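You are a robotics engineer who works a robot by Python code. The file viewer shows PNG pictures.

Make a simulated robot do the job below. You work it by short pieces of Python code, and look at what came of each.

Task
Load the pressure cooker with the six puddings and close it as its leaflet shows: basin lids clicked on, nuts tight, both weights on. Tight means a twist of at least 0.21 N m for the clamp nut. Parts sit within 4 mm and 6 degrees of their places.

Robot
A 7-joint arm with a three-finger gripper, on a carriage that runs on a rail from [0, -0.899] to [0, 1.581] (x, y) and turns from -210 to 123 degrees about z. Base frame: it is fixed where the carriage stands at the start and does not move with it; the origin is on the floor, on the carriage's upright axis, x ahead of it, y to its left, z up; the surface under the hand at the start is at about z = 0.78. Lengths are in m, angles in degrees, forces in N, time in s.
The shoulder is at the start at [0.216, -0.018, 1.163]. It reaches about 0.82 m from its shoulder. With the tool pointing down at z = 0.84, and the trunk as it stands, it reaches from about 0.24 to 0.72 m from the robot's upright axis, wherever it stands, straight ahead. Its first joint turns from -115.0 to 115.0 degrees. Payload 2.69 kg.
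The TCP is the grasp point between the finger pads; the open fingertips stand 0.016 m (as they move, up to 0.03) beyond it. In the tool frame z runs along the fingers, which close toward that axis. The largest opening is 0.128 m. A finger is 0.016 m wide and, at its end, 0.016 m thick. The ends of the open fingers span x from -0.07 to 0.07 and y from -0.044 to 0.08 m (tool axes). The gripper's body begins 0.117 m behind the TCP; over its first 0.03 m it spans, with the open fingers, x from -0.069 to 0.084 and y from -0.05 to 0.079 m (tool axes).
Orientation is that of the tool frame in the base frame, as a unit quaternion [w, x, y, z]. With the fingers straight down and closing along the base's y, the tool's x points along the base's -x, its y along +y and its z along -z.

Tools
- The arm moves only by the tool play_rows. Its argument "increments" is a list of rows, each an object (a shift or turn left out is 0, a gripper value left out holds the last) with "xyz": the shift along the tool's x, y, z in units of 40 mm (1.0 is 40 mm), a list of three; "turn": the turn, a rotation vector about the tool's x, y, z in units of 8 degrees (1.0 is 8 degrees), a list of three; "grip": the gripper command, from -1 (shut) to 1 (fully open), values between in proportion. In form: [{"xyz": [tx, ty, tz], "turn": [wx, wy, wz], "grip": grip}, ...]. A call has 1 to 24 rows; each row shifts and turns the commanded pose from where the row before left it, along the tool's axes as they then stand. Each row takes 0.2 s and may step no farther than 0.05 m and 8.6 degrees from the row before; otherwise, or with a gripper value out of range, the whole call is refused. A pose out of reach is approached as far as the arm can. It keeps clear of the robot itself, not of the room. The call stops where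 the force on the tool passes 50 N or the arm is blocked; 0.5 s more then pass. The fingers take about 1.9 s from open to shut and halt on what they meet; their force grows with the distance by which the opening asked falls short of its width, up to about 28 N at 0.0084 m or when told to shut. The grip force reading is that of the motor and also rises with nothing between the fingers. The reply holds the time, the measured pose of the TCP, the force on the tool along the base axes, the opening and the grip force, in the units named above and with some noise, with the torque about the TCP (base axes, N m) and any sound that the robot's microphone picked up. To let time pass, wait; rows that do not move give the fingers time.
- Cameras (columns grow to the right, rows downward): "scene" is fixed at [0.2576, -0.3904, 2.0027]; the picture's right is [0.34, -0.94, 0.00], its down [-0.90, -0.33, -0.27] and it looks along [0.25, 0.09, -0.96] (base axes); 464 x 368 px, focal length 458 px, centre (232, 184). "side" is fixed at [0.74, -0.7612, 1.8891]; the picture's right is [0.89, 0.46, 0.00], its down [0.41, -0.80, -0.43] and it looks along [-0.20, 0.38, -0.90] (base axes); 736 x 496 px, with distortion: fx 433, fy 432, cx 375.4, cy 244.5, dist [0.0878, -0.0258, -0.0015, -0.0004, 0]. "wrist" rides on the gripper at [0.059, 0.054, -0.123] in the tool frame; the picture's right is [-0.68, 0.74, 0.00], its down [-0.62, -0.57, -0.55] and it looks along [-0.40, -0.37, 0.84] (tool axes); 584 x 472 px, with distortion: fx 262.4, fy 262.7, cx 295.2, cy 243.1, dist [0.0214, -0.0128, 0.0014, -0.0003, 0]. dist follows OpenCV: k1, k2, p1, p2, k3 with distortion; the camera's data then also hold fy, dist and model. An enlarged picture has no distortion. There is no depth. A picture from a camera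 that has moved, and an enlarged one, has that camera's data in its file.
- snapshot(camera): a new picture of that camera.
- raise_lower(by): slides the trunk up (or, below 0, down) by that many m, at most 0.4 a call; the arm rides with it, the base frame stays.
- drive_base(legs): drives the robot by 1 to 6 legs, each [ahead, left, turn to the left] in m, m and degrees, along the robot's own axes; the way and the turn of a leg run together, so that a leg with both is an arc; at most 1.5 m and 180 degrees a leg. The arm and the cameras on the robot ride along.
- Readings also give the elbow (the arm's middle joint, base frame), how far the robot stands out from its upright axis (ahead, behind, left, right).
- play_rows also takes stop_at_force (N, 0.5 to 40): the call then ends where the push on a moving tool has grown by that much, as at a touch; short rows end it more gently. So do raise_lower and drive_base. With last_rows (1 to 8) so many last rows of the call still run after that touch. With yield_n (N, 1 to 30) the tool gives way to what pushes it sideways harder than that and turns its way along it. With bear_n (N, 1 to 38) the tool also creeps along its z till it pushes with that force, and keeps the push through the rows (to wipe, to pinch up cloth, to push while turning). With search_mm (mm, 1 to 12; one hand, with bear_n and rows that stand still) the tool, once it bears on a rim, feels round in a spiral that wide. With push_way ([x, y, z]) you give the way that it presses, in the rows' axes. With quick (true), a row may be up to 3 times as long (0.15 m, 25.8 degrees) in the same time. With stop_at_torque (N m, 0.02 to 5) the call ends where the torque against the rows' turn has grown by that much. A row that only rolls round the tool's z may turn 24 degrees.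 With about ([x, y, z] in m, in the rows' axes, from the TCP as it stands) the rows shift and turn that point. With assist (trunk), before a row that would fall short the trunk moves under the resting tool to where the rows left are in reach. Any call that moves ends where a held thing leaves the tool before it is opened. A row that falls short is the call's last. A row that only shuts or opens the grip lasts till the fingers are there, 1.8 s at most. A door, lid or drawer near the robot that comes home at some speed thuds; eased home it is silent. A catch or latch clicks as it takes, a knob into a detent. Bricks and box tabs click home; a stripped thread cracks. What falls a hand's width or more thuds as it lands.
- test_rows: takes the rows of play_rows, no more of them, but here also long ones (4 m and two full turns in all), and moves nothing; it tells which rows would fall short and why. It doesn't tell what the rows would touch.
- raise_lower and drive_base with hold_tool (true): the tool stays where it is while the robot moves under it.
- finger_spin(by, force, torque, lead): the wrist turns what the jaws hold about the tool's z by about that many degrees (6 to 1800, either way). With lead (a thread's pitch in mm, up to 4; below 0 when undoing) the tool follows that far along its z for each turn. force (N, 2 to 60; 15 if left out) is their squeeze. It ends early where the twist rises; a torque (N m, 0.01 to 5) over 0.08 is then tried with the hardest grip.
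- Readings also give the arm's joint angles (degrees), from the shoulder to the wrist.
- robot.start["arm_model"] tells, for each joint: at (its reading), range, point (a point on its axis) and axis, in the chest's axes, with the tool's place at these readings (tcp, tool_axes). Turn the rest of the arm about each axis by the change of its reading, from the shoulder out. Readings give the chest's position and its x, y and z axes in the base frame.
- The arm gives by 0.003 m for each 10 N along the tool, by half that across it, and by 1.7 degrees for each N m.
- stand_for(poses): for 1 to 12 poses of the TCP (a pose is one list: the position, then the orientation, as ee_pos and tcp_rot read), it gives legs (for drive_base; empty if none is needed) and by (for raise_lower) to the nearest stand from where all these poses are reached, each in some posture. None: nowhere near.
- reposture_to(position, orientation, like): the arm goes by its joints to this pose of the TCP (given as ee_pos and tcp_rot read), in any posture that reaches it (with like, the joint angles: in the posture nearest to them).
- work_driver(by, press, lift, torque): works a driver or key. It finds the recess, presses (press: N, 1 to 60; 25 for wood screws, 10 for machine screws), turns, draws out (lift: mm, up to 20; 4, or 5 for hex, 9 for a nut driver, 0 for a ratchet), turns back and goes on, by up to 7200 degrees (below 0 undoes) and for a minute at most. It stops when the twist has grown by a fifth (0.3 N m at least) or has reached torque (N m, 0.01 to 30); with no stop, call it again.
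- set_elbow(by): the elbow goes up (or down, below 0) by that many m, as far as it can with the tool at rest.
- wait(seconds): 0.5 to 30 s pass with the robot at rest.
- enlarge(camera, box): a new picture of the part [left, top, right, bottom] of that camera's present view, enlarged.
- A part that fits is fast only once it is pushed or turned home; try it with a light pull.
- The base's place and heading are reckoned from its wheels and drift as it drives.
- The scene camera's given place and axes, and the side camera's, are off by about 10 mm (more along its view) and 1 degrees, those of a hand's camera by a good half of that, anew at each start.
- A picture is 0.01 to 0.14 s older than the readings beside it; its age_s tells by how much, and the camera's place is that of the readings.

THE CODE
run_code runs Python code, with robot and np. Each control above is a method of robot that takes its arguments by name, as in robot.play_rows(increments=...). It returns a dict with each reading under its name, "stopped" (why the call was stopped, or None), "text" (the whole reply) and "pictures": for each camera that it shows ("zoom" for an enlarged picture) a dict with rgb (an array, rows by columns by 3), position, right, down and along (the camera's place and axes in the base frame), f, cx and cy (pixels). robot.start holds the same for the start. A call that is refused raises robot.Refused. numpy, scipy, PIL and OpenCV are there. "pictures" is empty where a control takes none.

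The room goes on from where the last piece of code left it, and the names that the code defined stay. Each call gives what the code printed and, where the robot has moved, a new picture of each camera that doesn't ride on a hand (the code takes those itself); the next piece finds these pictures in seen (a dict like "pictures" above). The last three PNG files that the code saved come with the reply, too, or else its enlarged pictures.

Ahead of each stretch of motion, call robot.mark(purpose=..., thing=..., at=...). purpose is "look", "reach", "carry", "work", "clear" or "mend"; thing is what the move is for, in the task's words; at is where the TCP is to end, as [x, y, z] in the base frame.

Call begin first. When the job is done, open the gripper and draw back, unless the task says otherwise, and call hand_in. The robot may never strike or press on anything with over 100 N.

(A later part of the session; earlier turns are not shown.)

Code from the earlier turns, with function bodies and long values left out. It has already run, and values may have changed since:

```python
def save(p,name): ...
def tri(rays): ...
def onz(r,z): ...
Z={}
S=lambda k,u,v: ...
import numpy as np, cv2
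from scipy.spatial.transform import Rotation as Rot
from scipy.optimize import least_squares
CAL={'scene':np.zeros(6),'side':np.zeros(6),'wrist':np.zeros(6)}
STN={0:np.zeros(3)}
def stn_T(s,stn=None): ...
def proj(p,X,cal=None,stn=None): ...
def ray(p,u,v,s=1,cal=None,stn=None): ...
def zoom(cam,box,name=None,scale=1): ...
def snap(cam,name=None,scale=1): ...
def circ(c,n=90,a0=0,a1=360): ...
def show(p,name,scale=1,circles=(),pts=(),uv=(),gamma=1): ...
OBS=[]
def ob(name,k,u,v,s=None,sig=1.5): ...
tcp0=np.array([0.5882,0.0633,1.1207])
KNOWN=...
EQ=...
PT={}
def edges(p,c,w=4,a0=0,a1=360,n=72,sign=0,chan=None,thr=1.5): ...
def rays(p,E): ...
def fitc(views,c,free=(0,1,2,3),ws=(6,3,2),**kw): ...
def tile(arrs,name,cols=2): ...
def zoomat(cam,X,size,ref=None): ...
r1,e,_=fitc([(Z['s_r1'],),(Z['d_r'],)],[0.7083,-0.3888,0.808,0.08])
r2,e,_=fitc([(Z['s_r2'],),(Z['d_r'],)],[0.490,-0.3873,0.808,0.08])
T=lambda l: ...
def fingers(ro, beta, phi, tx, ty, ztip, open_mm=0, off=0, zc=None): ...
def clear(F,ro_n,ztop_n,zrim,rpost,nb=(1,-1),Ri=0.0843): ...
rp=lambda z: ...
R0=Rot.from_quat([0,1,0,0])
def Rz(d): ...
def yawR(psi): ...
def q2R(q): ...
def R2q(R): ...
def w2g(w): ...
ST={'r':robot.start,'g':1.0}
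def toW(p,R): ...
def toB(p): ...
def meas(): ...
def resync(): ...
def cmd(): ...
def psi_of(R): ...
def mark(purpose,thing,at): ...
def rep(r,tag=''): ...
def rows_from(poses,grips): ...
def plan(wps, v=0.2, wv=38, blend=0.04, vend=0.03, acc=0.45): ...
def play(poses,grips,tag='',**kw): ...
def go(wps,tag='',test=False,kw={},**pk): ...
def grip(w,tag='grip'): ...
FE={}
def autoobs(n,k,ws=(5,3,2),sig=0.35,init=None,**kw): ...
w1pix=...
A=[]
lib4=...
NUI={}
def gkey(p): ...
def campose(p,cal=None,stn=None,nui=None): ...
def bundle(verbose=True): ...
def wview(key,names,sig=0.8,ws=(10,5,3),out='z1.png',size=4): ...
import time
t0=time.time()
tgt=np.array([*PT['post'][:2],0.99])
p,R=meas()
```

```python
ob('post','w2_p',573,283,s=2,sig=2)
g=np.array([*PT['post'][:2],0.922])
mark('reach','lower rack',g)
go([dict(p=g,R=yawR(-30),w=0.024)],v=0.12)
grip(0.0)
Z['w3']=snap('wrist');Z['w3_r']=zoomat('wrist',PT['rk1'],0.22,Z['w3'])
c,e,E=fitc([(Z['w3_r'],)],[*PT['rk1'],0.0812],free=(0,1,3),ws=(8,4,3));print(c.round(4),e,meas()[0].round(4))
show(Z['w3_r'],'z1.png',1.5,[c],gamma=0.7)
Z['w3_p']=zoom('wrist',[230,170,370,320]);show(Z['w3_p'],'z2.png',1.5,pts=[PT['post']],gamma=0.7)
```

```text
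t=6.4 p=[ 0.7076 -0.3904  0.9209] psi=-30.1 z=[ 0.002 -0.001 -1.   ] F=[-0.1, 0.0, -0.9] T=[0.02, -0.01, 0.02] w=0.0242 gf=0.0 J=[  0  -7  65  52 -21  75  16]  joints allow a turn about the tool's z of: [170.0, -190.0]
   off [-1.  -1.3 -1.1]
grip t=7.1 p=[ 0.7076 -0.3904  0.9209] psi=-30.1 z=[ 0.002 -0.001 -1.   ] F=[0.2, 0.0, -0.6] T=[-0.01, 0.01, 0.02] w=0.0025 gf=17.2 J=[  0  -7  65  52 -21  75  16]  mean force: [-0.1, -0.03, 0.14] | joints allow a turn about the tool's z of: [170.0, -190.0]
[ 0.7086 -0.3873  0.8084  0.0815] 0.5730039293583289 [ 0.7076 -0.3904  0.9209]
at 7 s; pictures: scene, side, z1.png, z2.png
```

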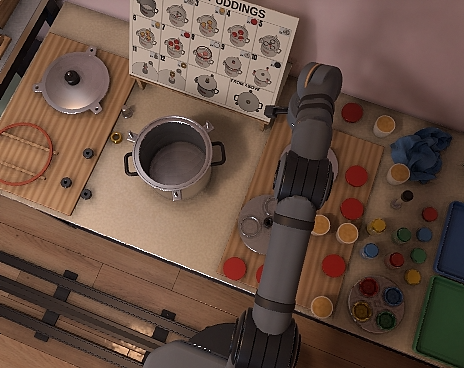

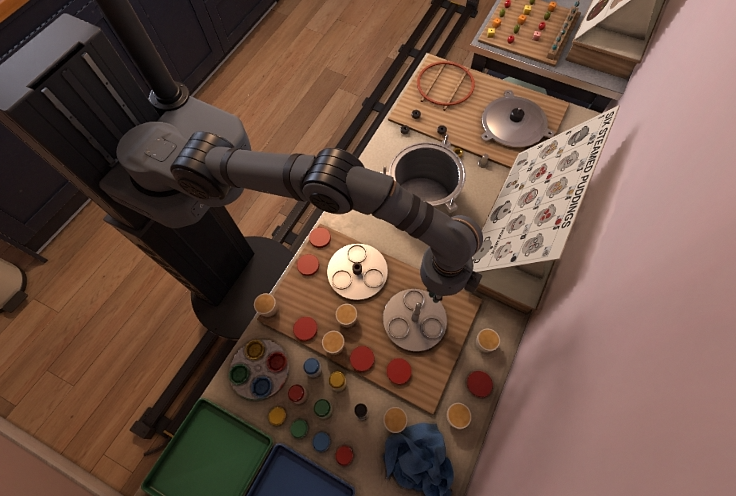

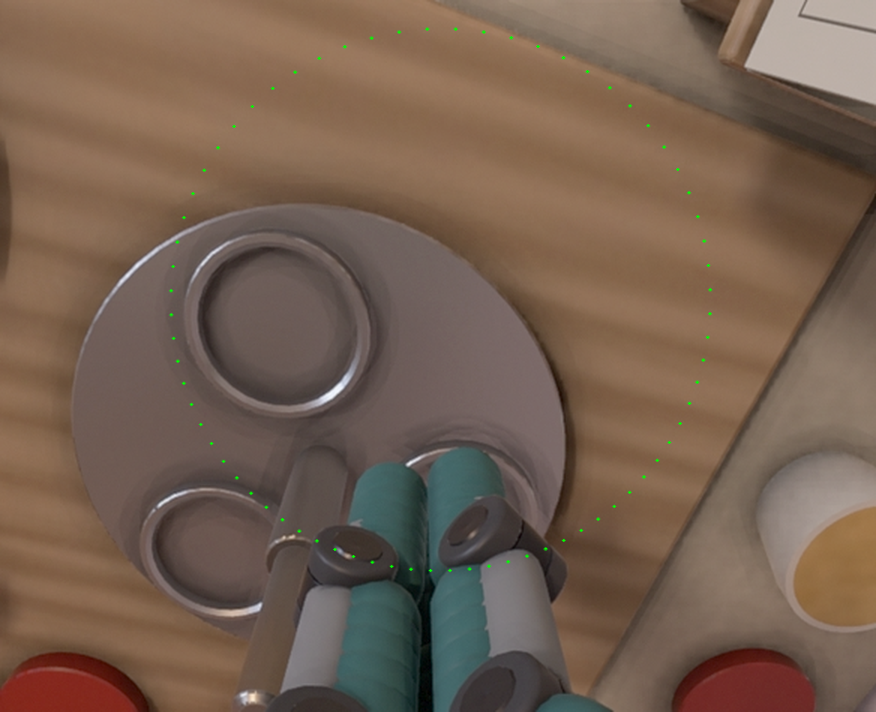

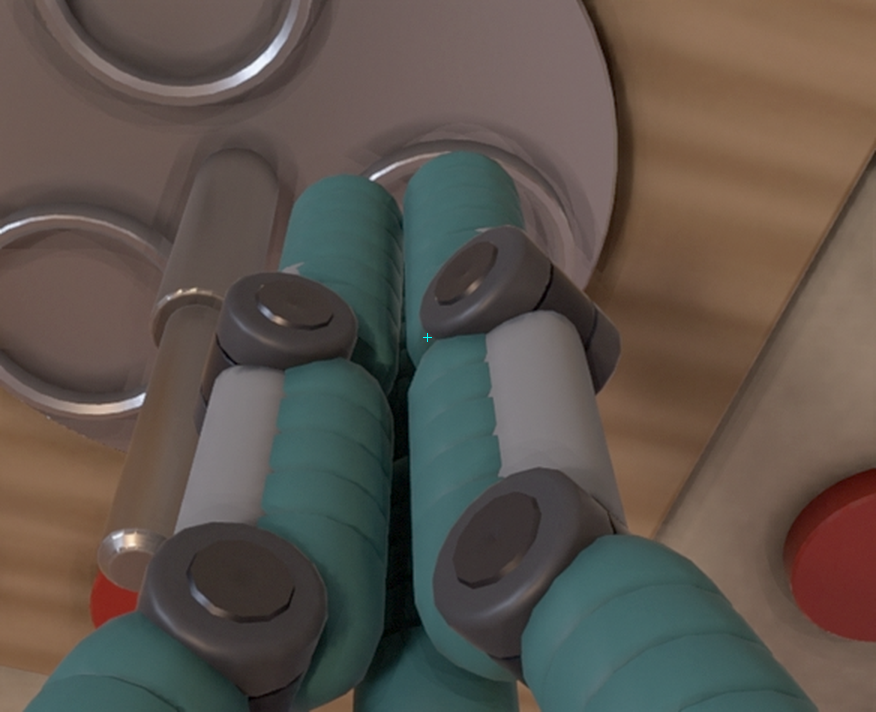

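```python
Z['d_r2']=zoom('side',[350,255,480,360])
X=onz(ray(Z['w3_r'],316,468,1.5),0.8084);print(X)
c,e,E=fitc([(Z['w3_r'],)],[*X,0.0812],free=(0,1),ws=(25,10,4,3));print('wrist',c.round(4),e)
c2,e,E=fitc([(Z['d_r2'],)],c,free=(0,1),ws=(8,4,3));print('side',c2.round(4),e)
def ringfit(p,c,a0,z=0.8135,r=0.0265):
    out=[]
    for a in a0:
        cc=[c[0]+0.0485*np.cos(np.radians(a)),c[1]+0.0485*np.sin(np.radians(a)),z,r]
        cc,e,E=fitc([(p,)],cc,free=(0,1),ws=(8,4,3));out.append(cc);print(a,np.degrees(np.arctan2(cc[1]-c[1],cc[0]-c[0])).round(1),np.hypot(*(cc[:2]-c[:2])).round(4),round(e,2))
    return out
for u,v in((278,322),(215,550)):
    X=onz(ray(Z['w3_r'],u,v,1.5),0.8135);print(X.round(4),np.degrees(np.arctan2(X[1]-c[1],X[0]-c[0])).round(1))
show(Z['d_r2'],'z1.png',1.5,[c2],gamma=0.7);show(Z['w3_r'],'z2.png',1.5,[c],pts=[[*c[:2],0.9284]],gamma=0.7)
print(ST['r']['text'])
```

```text
[ 0.68106794 -0.43825995  0.8084    ]
wrist [ 0.6826 -0.4375  0.8084  0.0812] 0.10023810335151734
side [ 0.6833 -0.4382  0.8084  0.0812] 0.0867424650582288
[ 0.6599 -0.3924  0.8135] 116.7
[ 0.6544 -0.4772  0.8135] -125.4
t: 7.1
ee_pos: [0.7117, -0.3936, 0.9209]
tcp_rot: [0.001, 0.259, 0.966, 0.0]
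ft_force: [0.2, 0.0, -0.6]
mean force: [-0.1, -0.03, 0.14]
ft_torque: [-0.01, 0.01, 0.02]
grip_width: 0.0025
gripper_force: 17.2
joint angles: [0.2, -7.3, 64.7, 51.7, -21.0, 75.1, 16.4]
elbow: [0.4909, -0.4202, 1.2742]
joints allow a turn about the tool's z of: [170.0, -190.0]
trunk travel left (down, up): [-0.8, 0.19]
robot x, y, heading: [0.0012, -0.456, 0.2]
stands out: [0.783, 0.218, 2.25, 0.651]
chest position: [0.0011, -0.4587, 1.1823]
chest axes: [[1.0, 0.0057, 0.0], [-0.0057, 1.0, 0.0], [0.0, 0.0, 1.0]]
at 7 s; pictures: z1.png, z2.png
```

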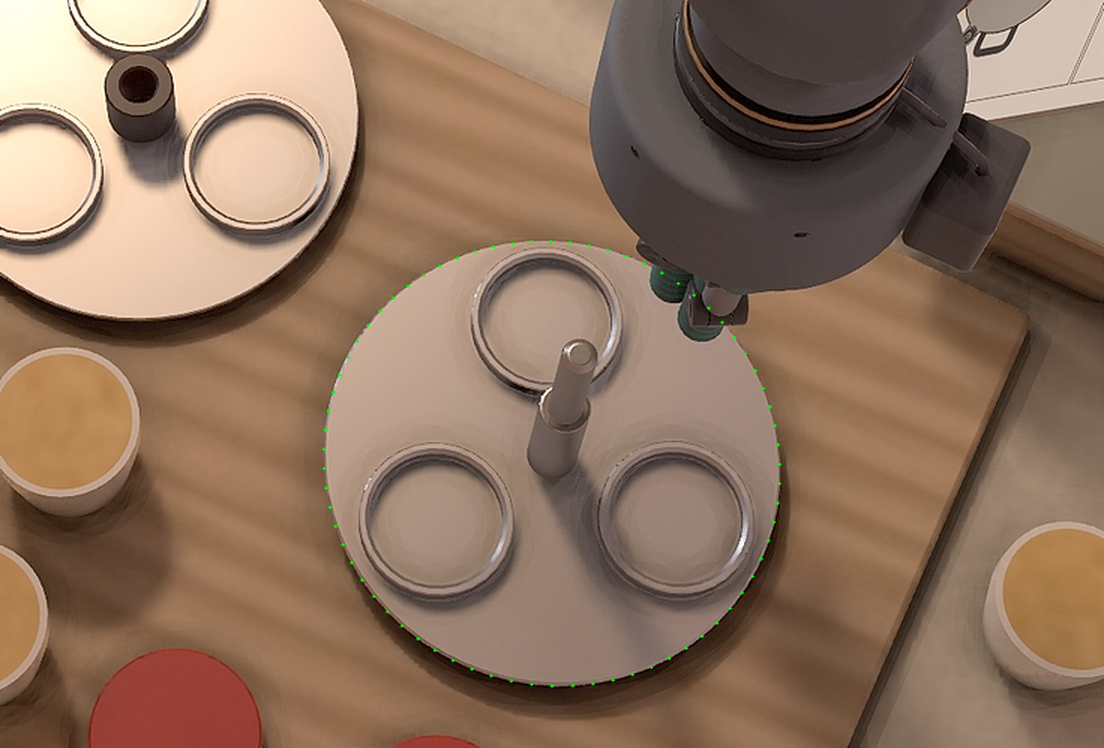

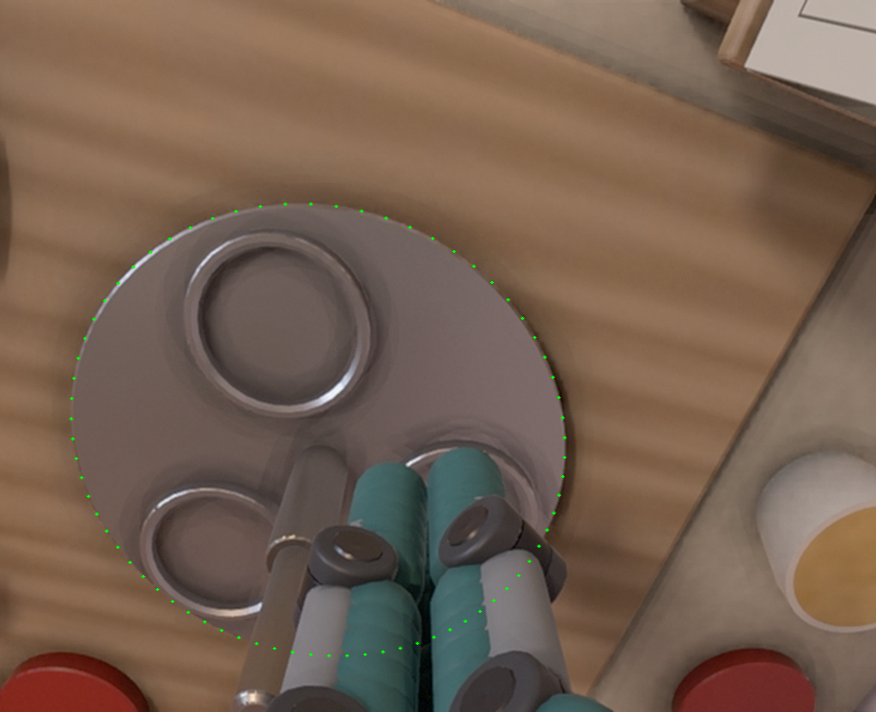

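```python
for n in('rk1','post','r1a','r1b','r1c'):
    OBS[:]=[(n+'_old',)+o[1:] if o[0]==n else o for o in OBS];PT[n+'_old']=PT[n].copy()
    for gq in EQ:
        if n in gq: gq[gq.index(n)]=n+'_old'
rc=np.array([0.6830,-0.4378]);PT['rk1'][:2]=rc;PT['post'][:2]=rc
resync()
g=np.array([*rc,0.921])
mark('mend','lower rack',g)
go([dict(p=g,R=yawR(-30),w=0.036)],v=0.07)
Z['w4']=snap('wrist');Z['w4_r']=zoomat('wrist',PT['rk1'],0.22,Z['w4'])
c,e,E=fitc([(Z['w4_r'],)],[*PT['rk1'],0.0812],free=(0,1),ws=(8,4,3));print(c.round(4),e,meas()[0].round(4))
Z['w4_p']=zoom('wrist',[210,170,390,350]);show(Z['w4_p'],'z2.png',1.5,pts=[PT['post'],[*meas()[0][:2],0.9284]],gamma=0.7)
```

```text
t=8.5 p=[ 0.6836 -0.436   0.9236] psi=-30.1 z=[ 0.002  0.001 -1.   ] F=[-0.1, -0.5, 0.5] T=[-0.01, -0.04, -0.02] w=0.0361 gf=0.0 J=[  5  -8  58  68 -17  64  16]  joints allow a turn about the tool's z of: [170.0, -190.0]
   off [0.6 1.8 2.6]
[ 0.6826 -0.4386  0.8084  0.0812] 0.24047479795474835 [ 0.6836 -0.436   0.9236]
at 8 s; pictures: scene, side, z2.png
```

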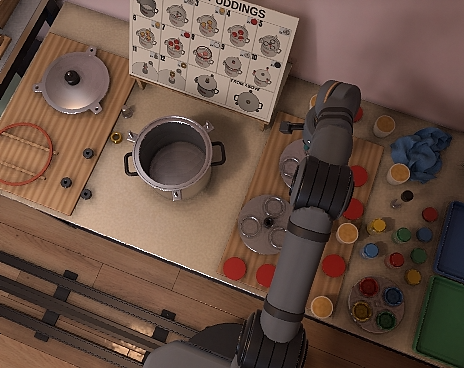

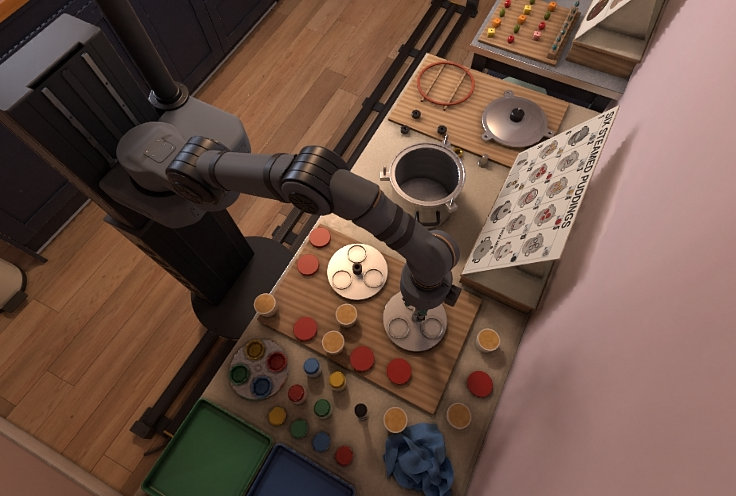

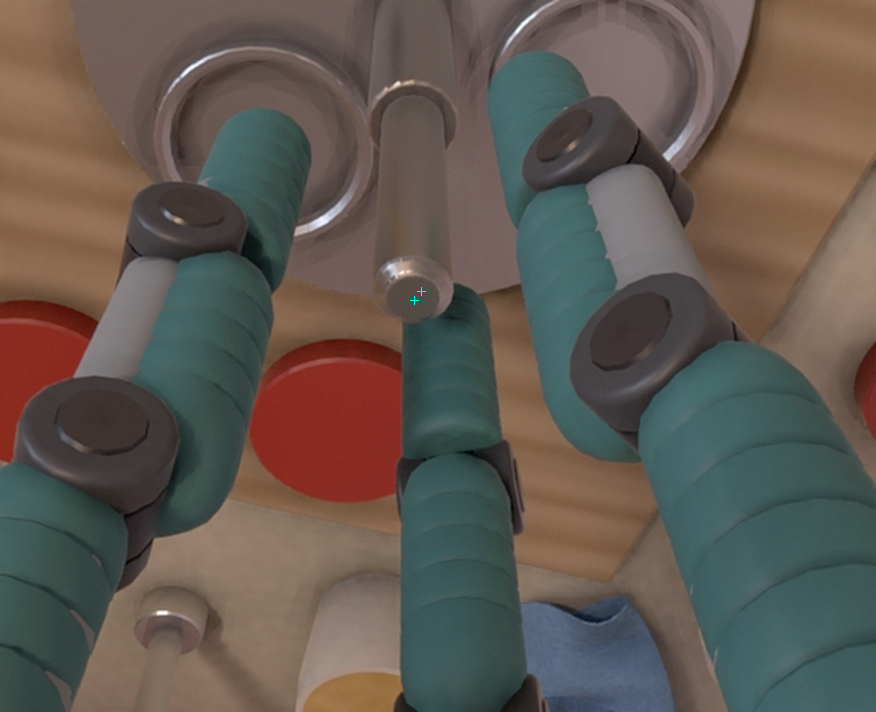

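```python
ST['cmd']=(ST['cmd'][0]+np.array([1.0,1.3,1.1])/1000,ST['cmd'][1])
p,R=cmd();p2=p+np.array([-0.8,-2.2,-1.5])/1000
mark('mend','lower rack',g)
play([(p2,R),(p2,R)],[w2g(0.018),None])
grip(0.009)
Z['w5_p']=zoom('wrist',[210,170,390,350]);show(Z['w5_p'],'z2.png',1.5,pts=[PT['post'],[*meas()[0][:2],0.9284]],gamma=0.7)
```

```text
t=9.1 p=[ 0.6837 -0.4371  0.9214] psi=-30.1 z=[ 0.001  0.002 -1.   ] F=[0.4, -0.6, 0.4] T=[-0.01, 0.01, -0.02] w=0.0188 gf=0.0 J=[  5  -8  58  68 -17  64  16]  joints allow a turn about the tool's z of: [170.0, -190.0]
   off [0.5 1.6 0.8]
grip t=9.6 p=[ 0.6837 -0.4368  0.9213] psi=-30.1 z=[ 0.001  0.002 -1.   ] F=[-0.1, 0.8, -0.2] T=[-0.03, 0.02, 0.02] w=0.0124 gf=10.0 J=[  5  -8  58  68 -17  64  16]  mean force: [-0.12, -0.13, 0.01] | joints allow a turn about the tool's z of: [170.0, -190.0]
at 10 s; pictures: scene, side, z2.png
```

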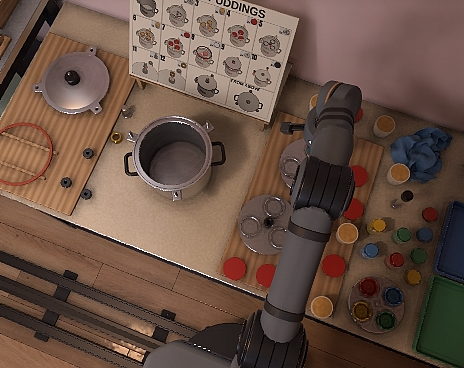

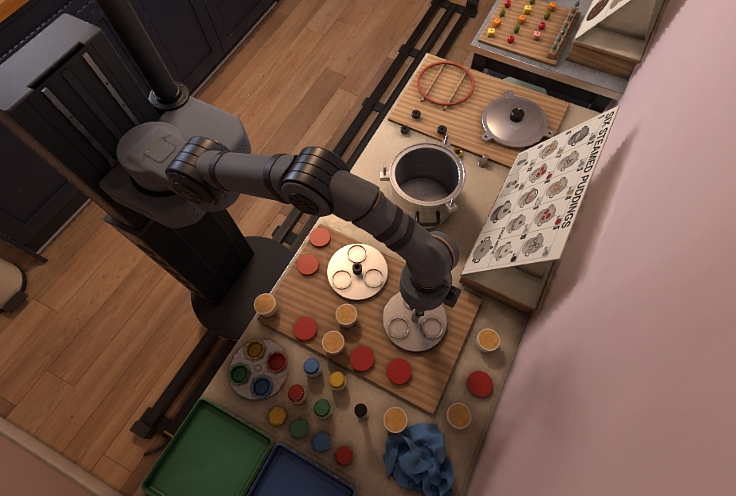

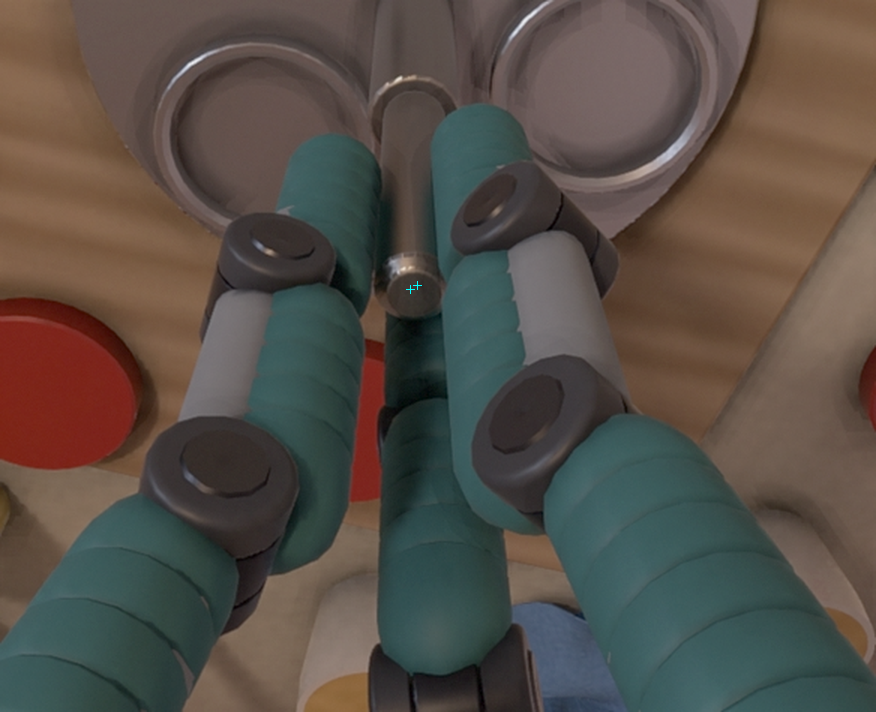

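```python
p,R=cmd()
pc=(PT['studA']+PT['studB']+PT['studC'])/3
mark('carry','lower rack',[*pc[:2],0.913])
go([dict(p=p+[0,0,0.025])],v=0.08)
Z['w6_p']=zoom('wrist',[210,170,390,350]);show(Z['w6_p'],'z2.png',1.5,gamma=0.7)
Z['w6']=snap('wrist');p,R=meas();Z['w6_r']=zoomat('wrist',[*p[:2],0.833],0.2,Z['w6'])
c,e,E=fitc([(Z['w6_r'],dict(a0=-20,a1=240))],[*p[:2],0.833,0.0812],free=(0,1,2),ws=(8,4,3));print(c.round(4),e,p.round(4))
rr=ringfit(Z['w6_r'],c,[115.5,-4.5,-124.5],z=c[2]+0.005)
show(Z['w6_r'],'z1.png',1.5,[c]+rr,gamma=0.7)
```

```text
t=10.4 p=[ 0.6842 -0.4392  0.9459] psi=-30.1 z=[ 0.002  0.001 -1.   ] F=[-0.7, 0.3, -2.0] T=[-0.01, -0.01, 0.01] w=0.0122 gf=9.7 J=[  5  -8  55  67 -19  68  15]  joints allow a turn about the tool's z of: [170.0, -190.0]
   off [ 1.  -0.5  0.3]
[ 0.6834 -0.439   0.8334  0.0812] 0.16931869286937462 [ 0.6842 -0.4392  0.9459]
115.5 118.2 0.0494 0.23
-4.5 -1.4 0.046 0.45
-124.5 -122.1 0.0484 0.31
at 10 s; pictures: scene, side, z2.png, z1.png
```

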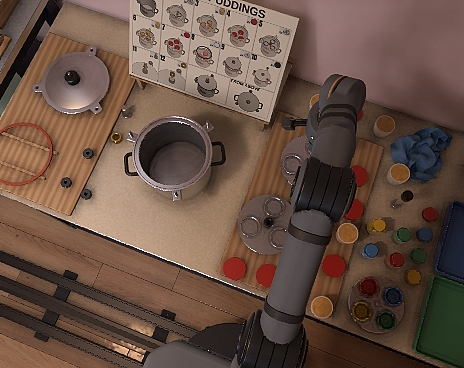

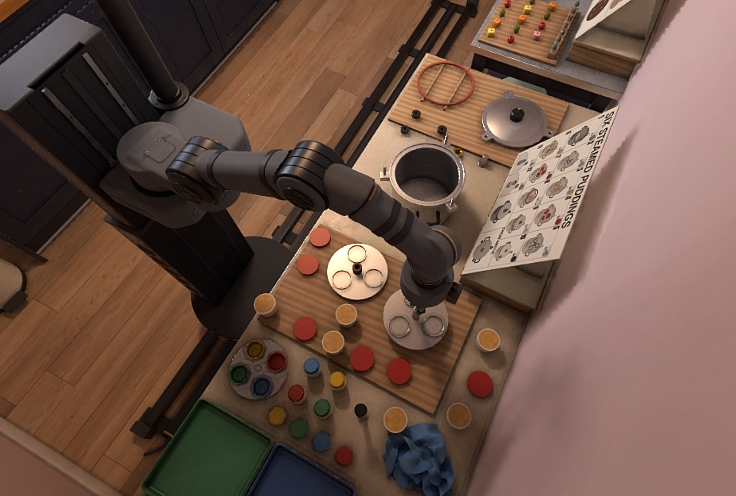

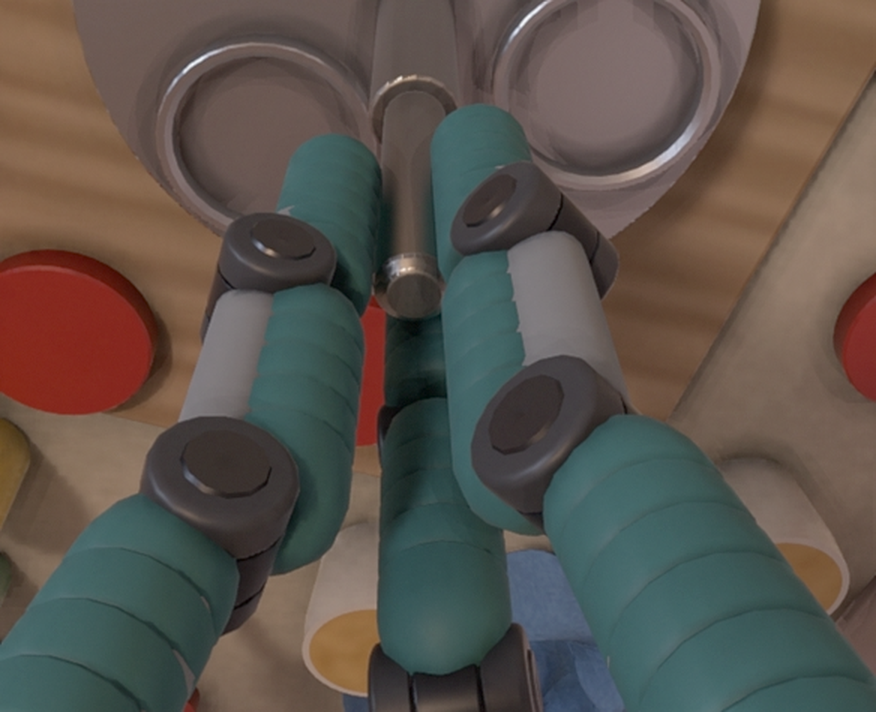

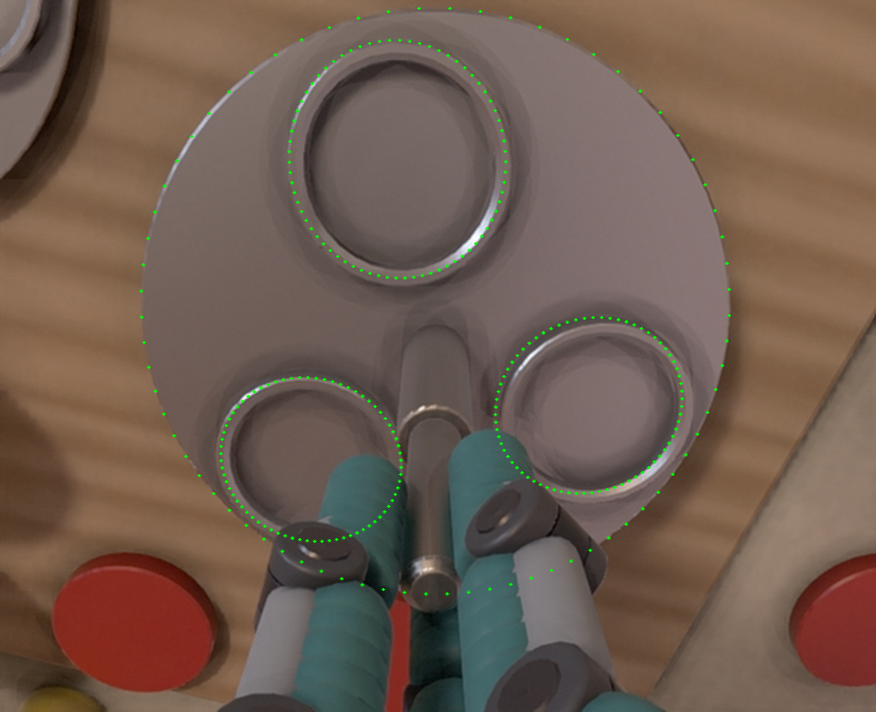

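```python
Xs=np.array([onz(ray(Z['w6_r'],u,v,1.5),c[2]+0.0055) for u,v in((399,163),(594,410),(311,458))]);m=Xs.mean(0)
ang=np.degrees(np.arctan2(Xs[:,1]-m[1],Xs[:,0]-m[0]));print(m.round(4),ang.round(1),np.hypot(*(Xs-m)[:,:2].T).round(4))
a0=np.mean(ang-[120,0,-120]);psi=-30+(-32.1-a0);print(a0,psi)
p,R=cmd()
go([dict(p=[p[0]-0.02,p[1]+0.03,1.115],R=yawR(-36),b=0.07),dict(p=[*pc[:2],1.115],R=yawR(psi),b=0.02),dict(p=[*pc[:2],1.085])],v=0.18)
Z['w7']=snap('wrist');show(Z['w7'],'z1.png',1.5,pts=[PT[s] for s in('studA','studB','studC')],circles=[[*pc[:2],0.935,0.0846]],gamma=0.7)
Z['d7']=zoom('side',[370,110,500,235]);p,R=meas()
show(Z['d7'],'z2.png',1.5,circles=[[*p[:2],p[2]-0.1125,0.0812]],gamma=0.7)
```

```text
[ 0.6828 -0.4373  0.8389] [ 117.8   -2.5 -122.1] [0.0484 0.0481 0.048 ]
-2.2683101626859687 -59.83168983731403
 t=14.0 p=[ 0.5525 -0.1035  1.086 ] psi=-59.6 z=[ 0.003  0.005 -1.   ] F=[0.5, 0.3, -1.8] T=[-0.04, -0.04, -0.01] w=0.0119 gf=8.7 J=[-25 -13  42  59 -28  95  70]  joints allow a turn about the tool's z of: [110.0, -240.0]
   off [-0.9 -0.3  1. ]
at 14 s; pictures: scene, side, z1.png, z2.png
```

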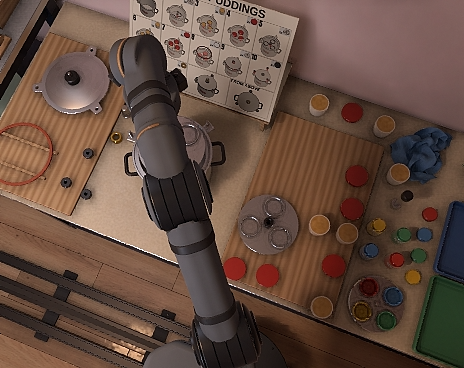

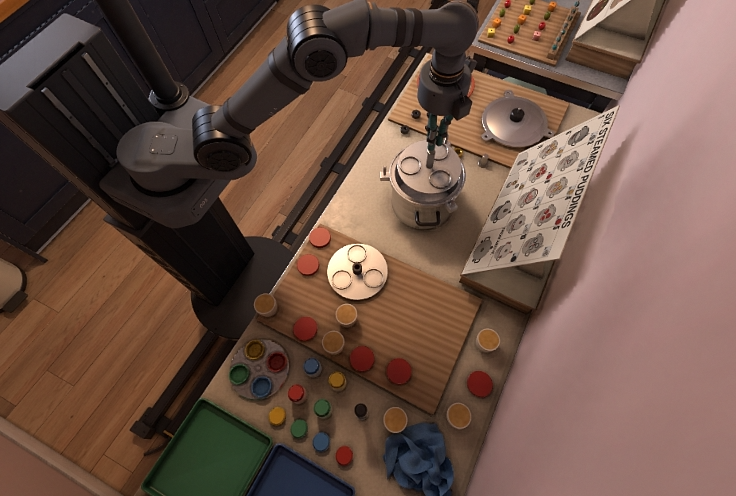

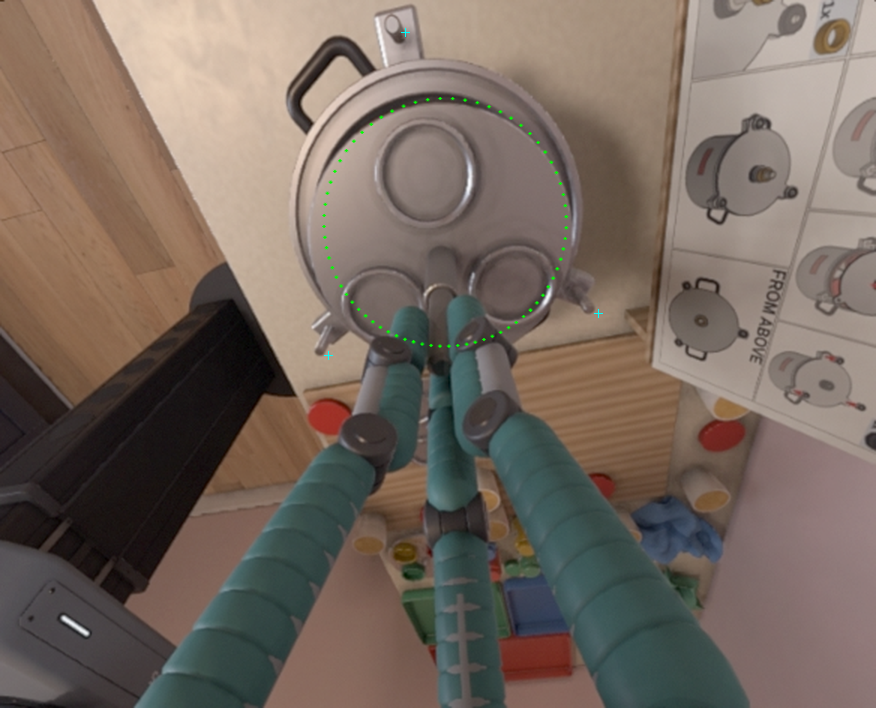

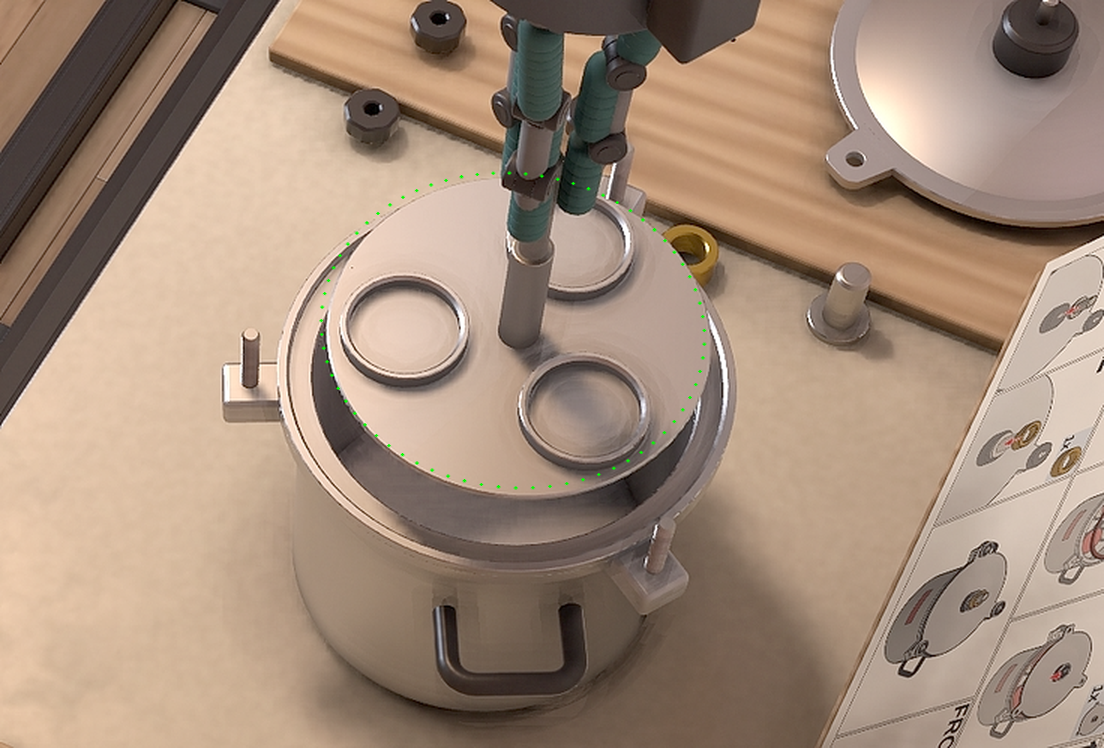

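```python
for s,(u,v) in {'studA':(393,22),'studB':(590,307),'studC':(320,351)}.items():
    u/=1.5;v/=1.5;y0=max(v-30,0);Z['w7'+s]=zoom('wrist',[u-37,y0,u+37,y0+60])
Z['w7_p']=zoom('wrist',[210,170,390,350])
tile([show(Z['w7'+s],None,1,gamma=0.8) for s in('studA','studB','studC')]+[show(Z['w7_p'],None,1,gamma=0.8)],'z1.png')
Z['w7_r']=zoom('wrist',[160,20,420,240])
c,e,E=fitc([(Z['w7_r'],dict(a0=-40,a1=220))],[*p[:2],p[2]-0.1125,0.0812],free=(0,1),ws=(8,4,3));print('wrist',c.round(4),e,p.round(4))
c2,e,E=fitc([(Z['d7'],)],c,free=(0,1),ws=(8,4,3));print('side',c2.round(4),e)
show(Z['w7_r'],'z2.png',1.5,[c])
FE['b1'];
for n in('b1','b2','b6','l1','l6'):
    k='w7_'+n;Z[k]=zoomat('wrist',PT[n],0.12,Z['w7']);c_,e,m=autoobs(n,k,ws=(20,6,3),sig=0.8);print(n,((c_[:2]-PT[n][:2])*1000).round(1),c_[3].round(4),round(e,2),m)
    if e>0.15 or m<40: OBS.pop()
```

```text
wrist [ 0.5508 -0.1016  0.9735  0.0812] 0.14033124500986704 [ 0.5525 -0.1035  1.086 ]
side [ 0.55   -0.1002  0.9735  0.0812] 0.9011605192162999
b1 [-4.9  3.3] 0.0242 0.02 42
b2 [-5.   3.3] 0.0242 0.02 72
b6 [-5.1  4. ] 0.0242 0.03 72
l1 [-4.7  3.3] 0.0299 0.14 68
l6 [-5.2  3.2] 0.0299 0.05 50
at 14 s; pictures: z1.png, z2.png
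```

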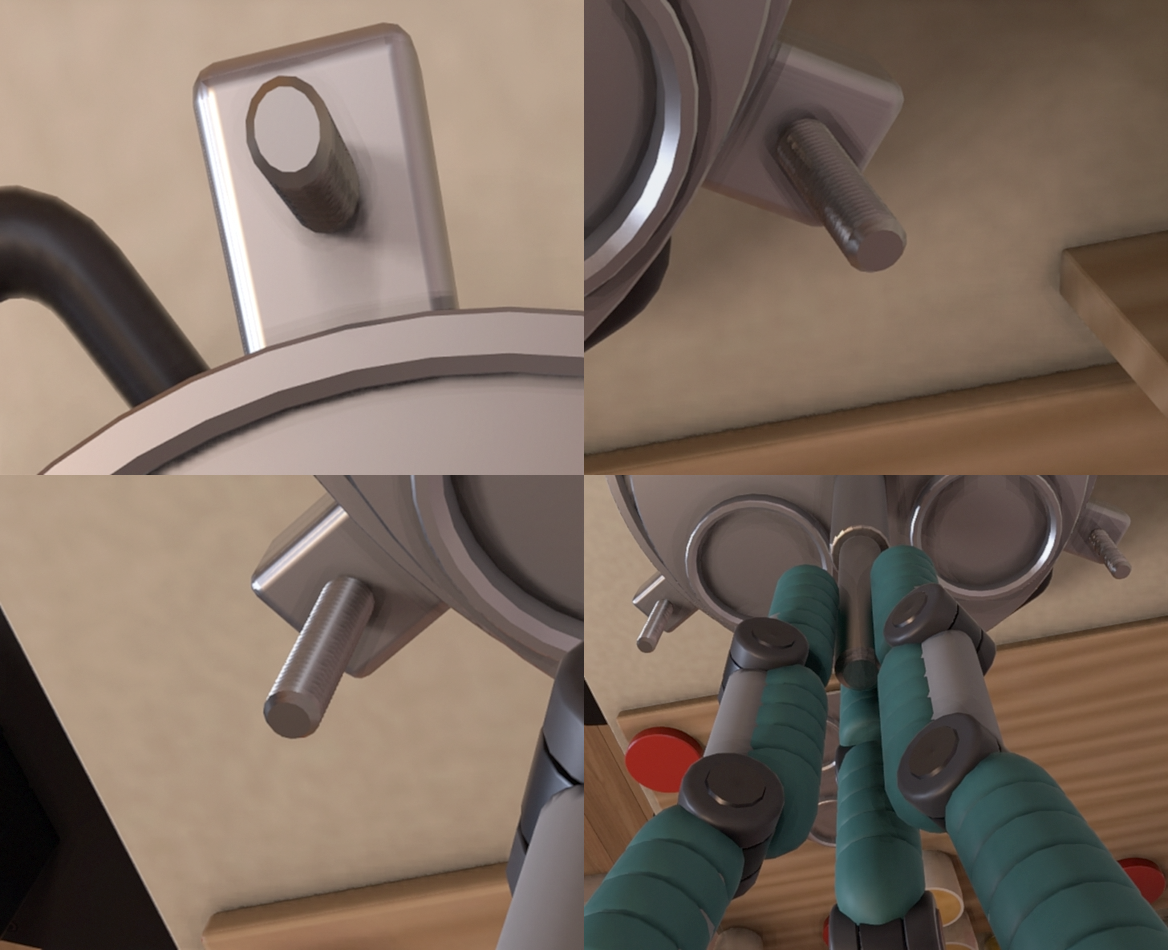

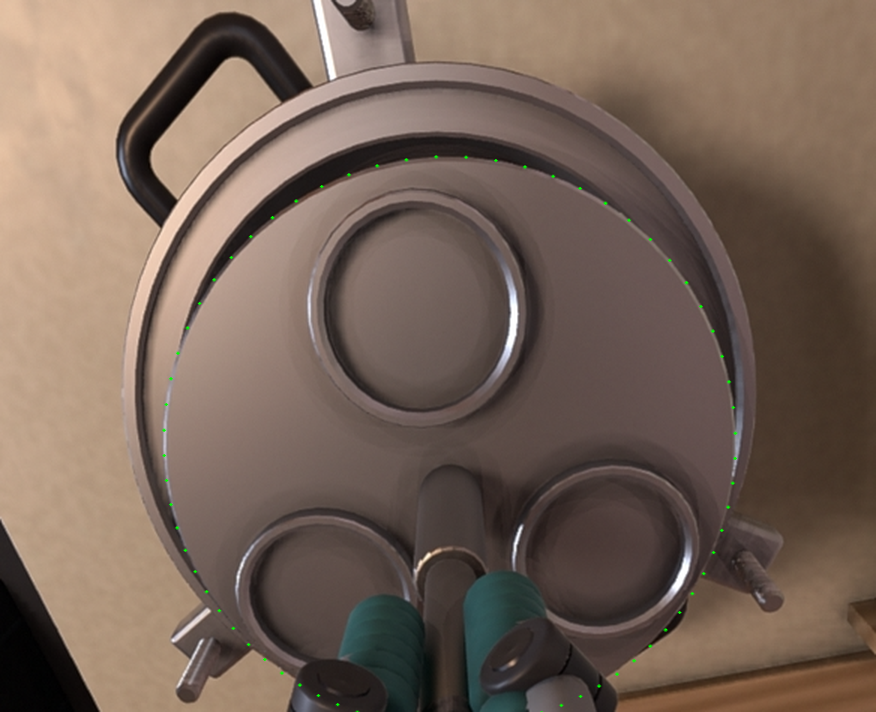

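```python
ob('studA','w7studA',286,128,s=1,sig=1);ob('studB','w7studB',878-584,250,s=1,sig=1);ob('studC','w7studC',289,720-475,s=1,sig=1)
bundle();bundle()
for n in ('studA','studB','studC','b1','b4','b6','l6','rk2','hub'): print(n,PT[n].round(4))
pc=(PT['studA']+PT['studB']+PT['studC'])/3;print(pc,[np.linalg.norm(PT[s]-pc).round(4) for s in('studA','studB','studC')],[np.degrees(np.arctan2(*(PT[s]-pc)[1::-1])).round(1) for s in('studA','studB','studC')])
p,R=meas()
c,e,E=fitc([(Z['w7_r'],dict(a0=-40,a1=220))],[*p[:2],p[2]-0.1125,0.0812],free=(0,1,3),ws=(8,4,3));print('wrist',c.round(4),e,p.round(4))
c2,e,E=fitc([(Z['d7'],),(Z['w7_r'],dict(a0=-40,a1=220))],c,ws=(8,4,3));print('both',c2.round(4),e)
cin,e,Es=fitc([(Z['s_pot'],),(Z['d_pot'],),(Z['w_pot'],),(Z['w7_r'],dict(a0=30,a1=130))],[pc[0],pc[1],0.934,0.084],sign=1);print('inner',cin.round(4),e)
Xs=np.array([onz(ray(Z['w7_r'],u,v,1.5),c2[2]+0.0055) for u,v in((417,307),(605,549))]);print(np.degrees(np.arctan2(Xs[:,1]-c2[1],Xs[:,0]-c2[0])))
```

```text
cost 53.1 303
scene [  0.4   3.8 -17.1] [ 0.1  -0.91 -0.13] sd [3.2 2.9 6.1] [0.12 0.12 0.23]
side [ 3.5 -7.8  4. ] [ 0.24 -0.24  0.38] sd [3.8 3.4 6.3] [0.13 0.14 0.22]
wrist [ 0.1  2.5 -6.1] [-0.4   0.19  0.06] sd [1.7 2.1 1.9] [0.09 0.16 0.21]
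stn 1 [-3.6  2.8] -0.11
 nui [-0.2 -0.6 -0.1] [-0.02  0.01 -0.01]
 nui [-0.4  0.6 -0.4] [0.11 0.01 0.04]
 nui [ 2.9 -2.1 -0.1] [-0.02 -0.03  0.02]
 nui [-1.3  0.2  0.9] [-0.07  0.06 -0.03]
cost 22.3 303
scene [  5.9   4.4 -28. ] [ 0.11 -1.   -0.54] sd [2.7 2.6 2.9] [0.11 0.1  0.16]
side [ 6.9 -2.4 -8.4] [ 0.22 -0.42 -0.  ] sd [3.  2.5 2.9] [0.11 0.12 0.15]
wrist [-0.1  0.3 -7.3] [-0.45  0.43 -0.34] sd [0.8 1.3 1.7] [0.08 0.09 0.12]
stn 1 [-0.5 -1. ] -0.14
 nui [-0.  -0.   0.1] [-0.01 -0.03 -0.01]
 nui [-0.   0.1 -0.1] [0.02 0.   0.03]
 nui [ 0.1  0.  -0.1] [0.01 0.   0.  ]
 nui [-0.  -0.1  0.1] [-0.01  0.01  0.  ]
studA [0.5575 0.0101 0.9664]
studB [ 0.6507 -0.1634  0.9664]
studC [ 0.454  -0.1575  0.9664]
b1 [ 0.8714 -0.4114  0.8258]
b4 [ 0.5316 -0.5199  0.838 ]
b6 [ 0.3344 -0.5904  0.838 ]
l6 [ 0.3484 -0.3499  0.8014]
rk2 [ 0.492  -0.3925  0.803 ]
hub [ 0.4926 -0.3918  0.8313]
[ 0.55408558 -0.10358933  0.96638931] [np.float64(0.1138), np.float64(0.1137), np.float64(0.1137)] [np.float64(88.3), np.float64(-31.7), np.float64(-151.7)]
wrist [ 0.5572 -0.1046  0.9735  0.0811] 0.14089607840972462 [ 0.5567 -0.1091  1.086 ]
both [ 0.5571 -0.1059  0.9699  0.0824] 0.32810004993959196
inner [ 0.554  -0.1038  0.9292  0.0858] 0.1824897457274599
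[ 87.66678987 -29.73886942]
at 14 s; pictures: none, as the robot has not moved
```

```python
w0=robot.start['pictures']['wrist'];RCT=R0.inv().as_matrix()@np.array([w0['right'],w0['down'],w0['along']]).T;U,_,Vt=np.linalg.svd(RCT);RCT=U@Vt
OCT=R0.inv().apply(w0['position']-tcp0);print(OCT)
KN=[('w_lid',1.5,0.1278,0,0,504,464),('w_lid',1.5,0.1278,0,1,750,585),('w_pot',1.5,0.1278,1,0,275,432),
('w2_p',2,0.0402,1,0,166,447),('w2_p',2,0.0402,0,0,808,322),('w2_p',2,0.0402,0,1,923,632),
('w4_p',1.5,0.0361,1,0,190,206),('w4_p',1.5,0.0361,1,1,102,422),('w4_p',1.5,0.0361,0,0,565,131),('w4_p',1.5,0.0361,0,1,630,329),
('w5_p',1.5,0.0124,1,0,282,236),('w5_p',1.5,0.0124,1,1,226,461),('w5_p',1.5,0.0124,0,0,490,198),('w5_p',1.5,0.0124,0,1,526,411),
('w3_p',1.5,0.0025,1,0,295,300),('w3_p',1.5,0.0025,1,1,241,579),('w3_p',1.5,0.0025,0,0,466,270),('w3_p',1.5,0.0025,0,1,497,539)]
FD=np.array([[0,1,0],[.866,-.5,0],[-.866,-.5,0]]);FS=np.array([[1,0,0],[.5,.866,0]])
def projT(p,X,c):
    o=OCT+RCT@c[:3];R=RCT@Rot.from_rotvec(c[3:]).as_matrix();Y=(np.atleast_2d(X)-o)@R
    return np.c_[p['cx']+p['f']*Y[:,0]/Y[:,2],p['cy']+p.get('fy',p['f'])*Y[:,1]/Y[:,2]]
def knres(c,k):
    a,s,L,r0,z1,z2,zp=k;r=[]
    for key,sc,w,f,lv,u,v in KN:
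        rc=w/2+0.008;z=(z1,z2)[lv]-(L-np.sqrt(L*L-(rc-r0)**2))
        r.append((projT(Z[key],FD[f]*(rc+a)+FS[f]*s+[0,0,z],c)[0]-(np.array([u,v])+.5)/sc+.5)/1.0)
    r.append((projT(Z['w5_p'],[0,0,zp],c)[0]-(np.array([413,293])+.5)/1.5+.5)/1.0)
    return np.concatenate(r)
k0=np.array([0.007,0.008,0.07,0.03,-0.012,-0.053,-0.007]);c0=CAL['wrist'].copy()
def f(x): return np.r_[knres(x[:6],x[6:]),(x[3:6]-c0[3:])/0.0017,(RCT@(x[:3]-c0[:3]))[2]/0.0001]
s=least_squares(f,np.r_[c0,k0],x_scale=0.001,loss='soft_l1');print(s.cost,np.abs(s.fun).max());print('cam dt(tool axes)',(RCT@s.x[:3]*1000).round(2),'was',(RCT@c0[:3]*1000).round(2),np.degrees(s.x[3:6]).round(2),s.x[6:].round(4))
print(np.sqrt(np.diag(np.linalg.inv(s.jac.T@s.jac))).round(5));KP=s.x[6:].copy();print(s.fun.round(1))
```

```text
[ 0.0591  0.0558 -0.1235]
38.35828217640726 13.779281030258778
cam dt(tool axes) [-0.01 -1.76 -6.22] was [ 2.84  2.44 -6.22] [ 0.89  0.45 -0.29] [ 0.0066  0.0073  0.0676  0.0294 -0.0096 -0.0531 -0.0043]
[0.00032 0.00089 0.00059 0.00353 0.00154 0.00135 0.00054 0.00093 0.00169
 0.00043 0.00053 0.00032 0.00181]
[-0.1 -0.2 -0.1  0.3 -0.7 -0.7 -1.1  0.3  2.3 -1.2 -2.7  0.4  0.2 -0.3
  2.8 -0.6  1.8  0.3 -1.4  0.8 -2.7  0.2  0.6  0.6  3.6 -2.2 -0.   0.5
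 -3.7  0.9  2.1  0.3  4.  -2.  -1.2 -0.5 -0.  -0.  13.8  0.2  0.4 -0. ]
at 14 s; pictures: none, as the robot has not moved
```

```python
def knres(c,k):
    a1,a2,s1,s2,L,r0,z1,z2,zp,g1,g2=k;r=[]
    for key,sc,w,f,lv,u,v in KN:
        rc=w/2+0.008;z=(z1,z2)[lv]-(L-np.sqrt(L*L-(rc-r0)**2))
        r.append((projT(Z[key],FD[f]*(rc+(a1,a2)[lv]+(g1,g2)[lv]*w)+FS[f]*(s1,s2)[lv]+[0,0,z],c)[0]-(np.array([u,v])+.5)/sc+.5)/1.0)
    r.append((projT(Z['w5_p'],[0,0,zp],c)[0]-(np.array([413,293])+.5)/1.5+.5)/1.0)
    return np.concatenate(r)
k0=np.array([0.007,0.007,0.008,0.008,0.07,0.03,-0.012,-0.053,-0.007,0,0])
def f(x): return np.r_[knres(x[:6],x[6:]),(x[3:6]-c0[3:])/0.0017,(RCT@(x[:3]-c0[:3]))[2]/0.0001]
s=least_squares(f,np.r_[c0,k0],x_scale=0.001,loss='soft_l1');print(s.cost,np.abs(s.fun).max());print('cam dt(tool axes)',(RCT@s.x[:3]*1000).round(2),'was',(RCT@c0[:3]*1000).round(2),np.degrees(s.x[3:6]).round(2),s.x[6:].round(4))
print(np.sqrt(np.diag(np.linalg.inv(s.jac.T@s.jac))).round(5));KP=s.x[6:].copy();print(s.fun.round(1));CK=s.x[:6].copy()
```

```text
6.945178571858014 1.6096357220588402
cam dt(tool axes) [-53.24 -50.44  -6.22] was [ 2.84  2.44 -6.22] [-0.46  0.44 -0.24] [-0.0066 -0.0066  0.0007  0.0007  0.6742  0.0294 -0.1184 -0.1225 -0.1179
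 -0.4517 -0.4515]
[9.8500000e-03 4.2111300e+00 2.7645700e+00 1.7000000e-03 1.6700000e-03
 1.6000000e-03 8.5725000e-01 9.1326000e-01 4.6686000e-01 4.5690000e-01
 4.2716512e+02 6.9700000e-03 7.1813700e+00 4.6111000e+00 7.4971800e+00
 3.0674780e+01 3.0773750e+01]
[-0.1 -0.3  0.3 -0.  -0.3 -1.3  0.4  0.1 -0.3 -0.1 -0.7  0.4  1.6 -0.4
  0.7 -0.9 -0.5  1.3  0.   0.7 -0.5  0.3 -1.2  0.3  0.6 -0.8  1.   0.3
 -0.6  1.3  0.1 -0.1  0.2 -0.1 -0.2 -0.9  0.   0.  -0.1  0.   0.9 -0. ]
at 14 s; pictures: none, as the robot has not moved
```

```python
def f(x): return np.r_[knres(x[:6],x[6:]),(x[3:6]-c0[3:])/0.0017,(RCT@(x[:3]-c0[:3]))[2]/0.0001,x[15:17]/0.002]
s=least_squares(f,np.r_[c0,k0],x_scale=0.001,loss='soft_l1');print(s.cost,np.abs(s.fun).max());print('cam dt(tool axes)',(RCT@s.x[:3]*1000).round(2),'was',(RCT@c0[:3]*1000).round(2),np.degrees(s.x[3:6]).round(2),s.x[6:].round(4))
print(np.sqrt(np.diag(np.linalg.inv(s.jac.T@s.jac))).round(5));KP=s.x[6:].copy();print(s.fun.round(1));CK=s.x[:6].copy()
print('w7 reading',ST['r']['ee_pos'],ST['r']['tcp_rot']);pw=Z['w7'];Rr=q2R(ST['r']['tcp_rot']);print(Rr.inv().apply(pw['position']-np.array(ST['r']['ee_pos'])))
print(robot.start['text'][:80],w0['position'])
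```

```text
7.02525012208351 1.6678272583727676
cam dt(tool axes) [ 1.41 -0.47 -6.22] was [ 2.84  2.44 -6.22] [-0.46  0.45 -0.24] [ 0.0059  0.0069  0.0076  0.0075  0.0703  0.03   -0.0127 -0.0547 -0.0077
 -0.0003  0.0003]
[0.00032 0.00088 0.00058 0.00169 0.00159 0.00154 0.00052 0.00053 0.00089
 0.00092 0.00168 0.00039 0.00055 0.00037 0.00161 0.00183 0.00183]
[-0.1 -0.3  0.2  0.  -0.3 -1.3  0.4  0.1 -0.3 -0.1 -0.8  0.3  1.7 -0.4
  0.6 -0.8 -0.4  1.3  0.   0.7 -0.4  0.3 -1.2  0.3  0.7 -0.8  0.9  0.3
 -0.5  1.3  0.1 -0.1  0.3 -0.1 -0.2 -1.   0.   0.  -0.   0.2  1.   0.
 -0.2  0.2]
w7 reading [0.5563, -0.1068, 1.086] [0.0, 0.497, 0.868, 0.003]
[ 0.06073525  0.05543903 -0.12313258]
t: 0.0
ee_pos: [0.5882, 0.0633, 1.1207]
tcp_rot: [0.0, 0.0, 1.0, 0.0]
ft_force:  [0.5291 0.1191 1.2442]
at 14 s; pictures: none, as the robot has not moved
```

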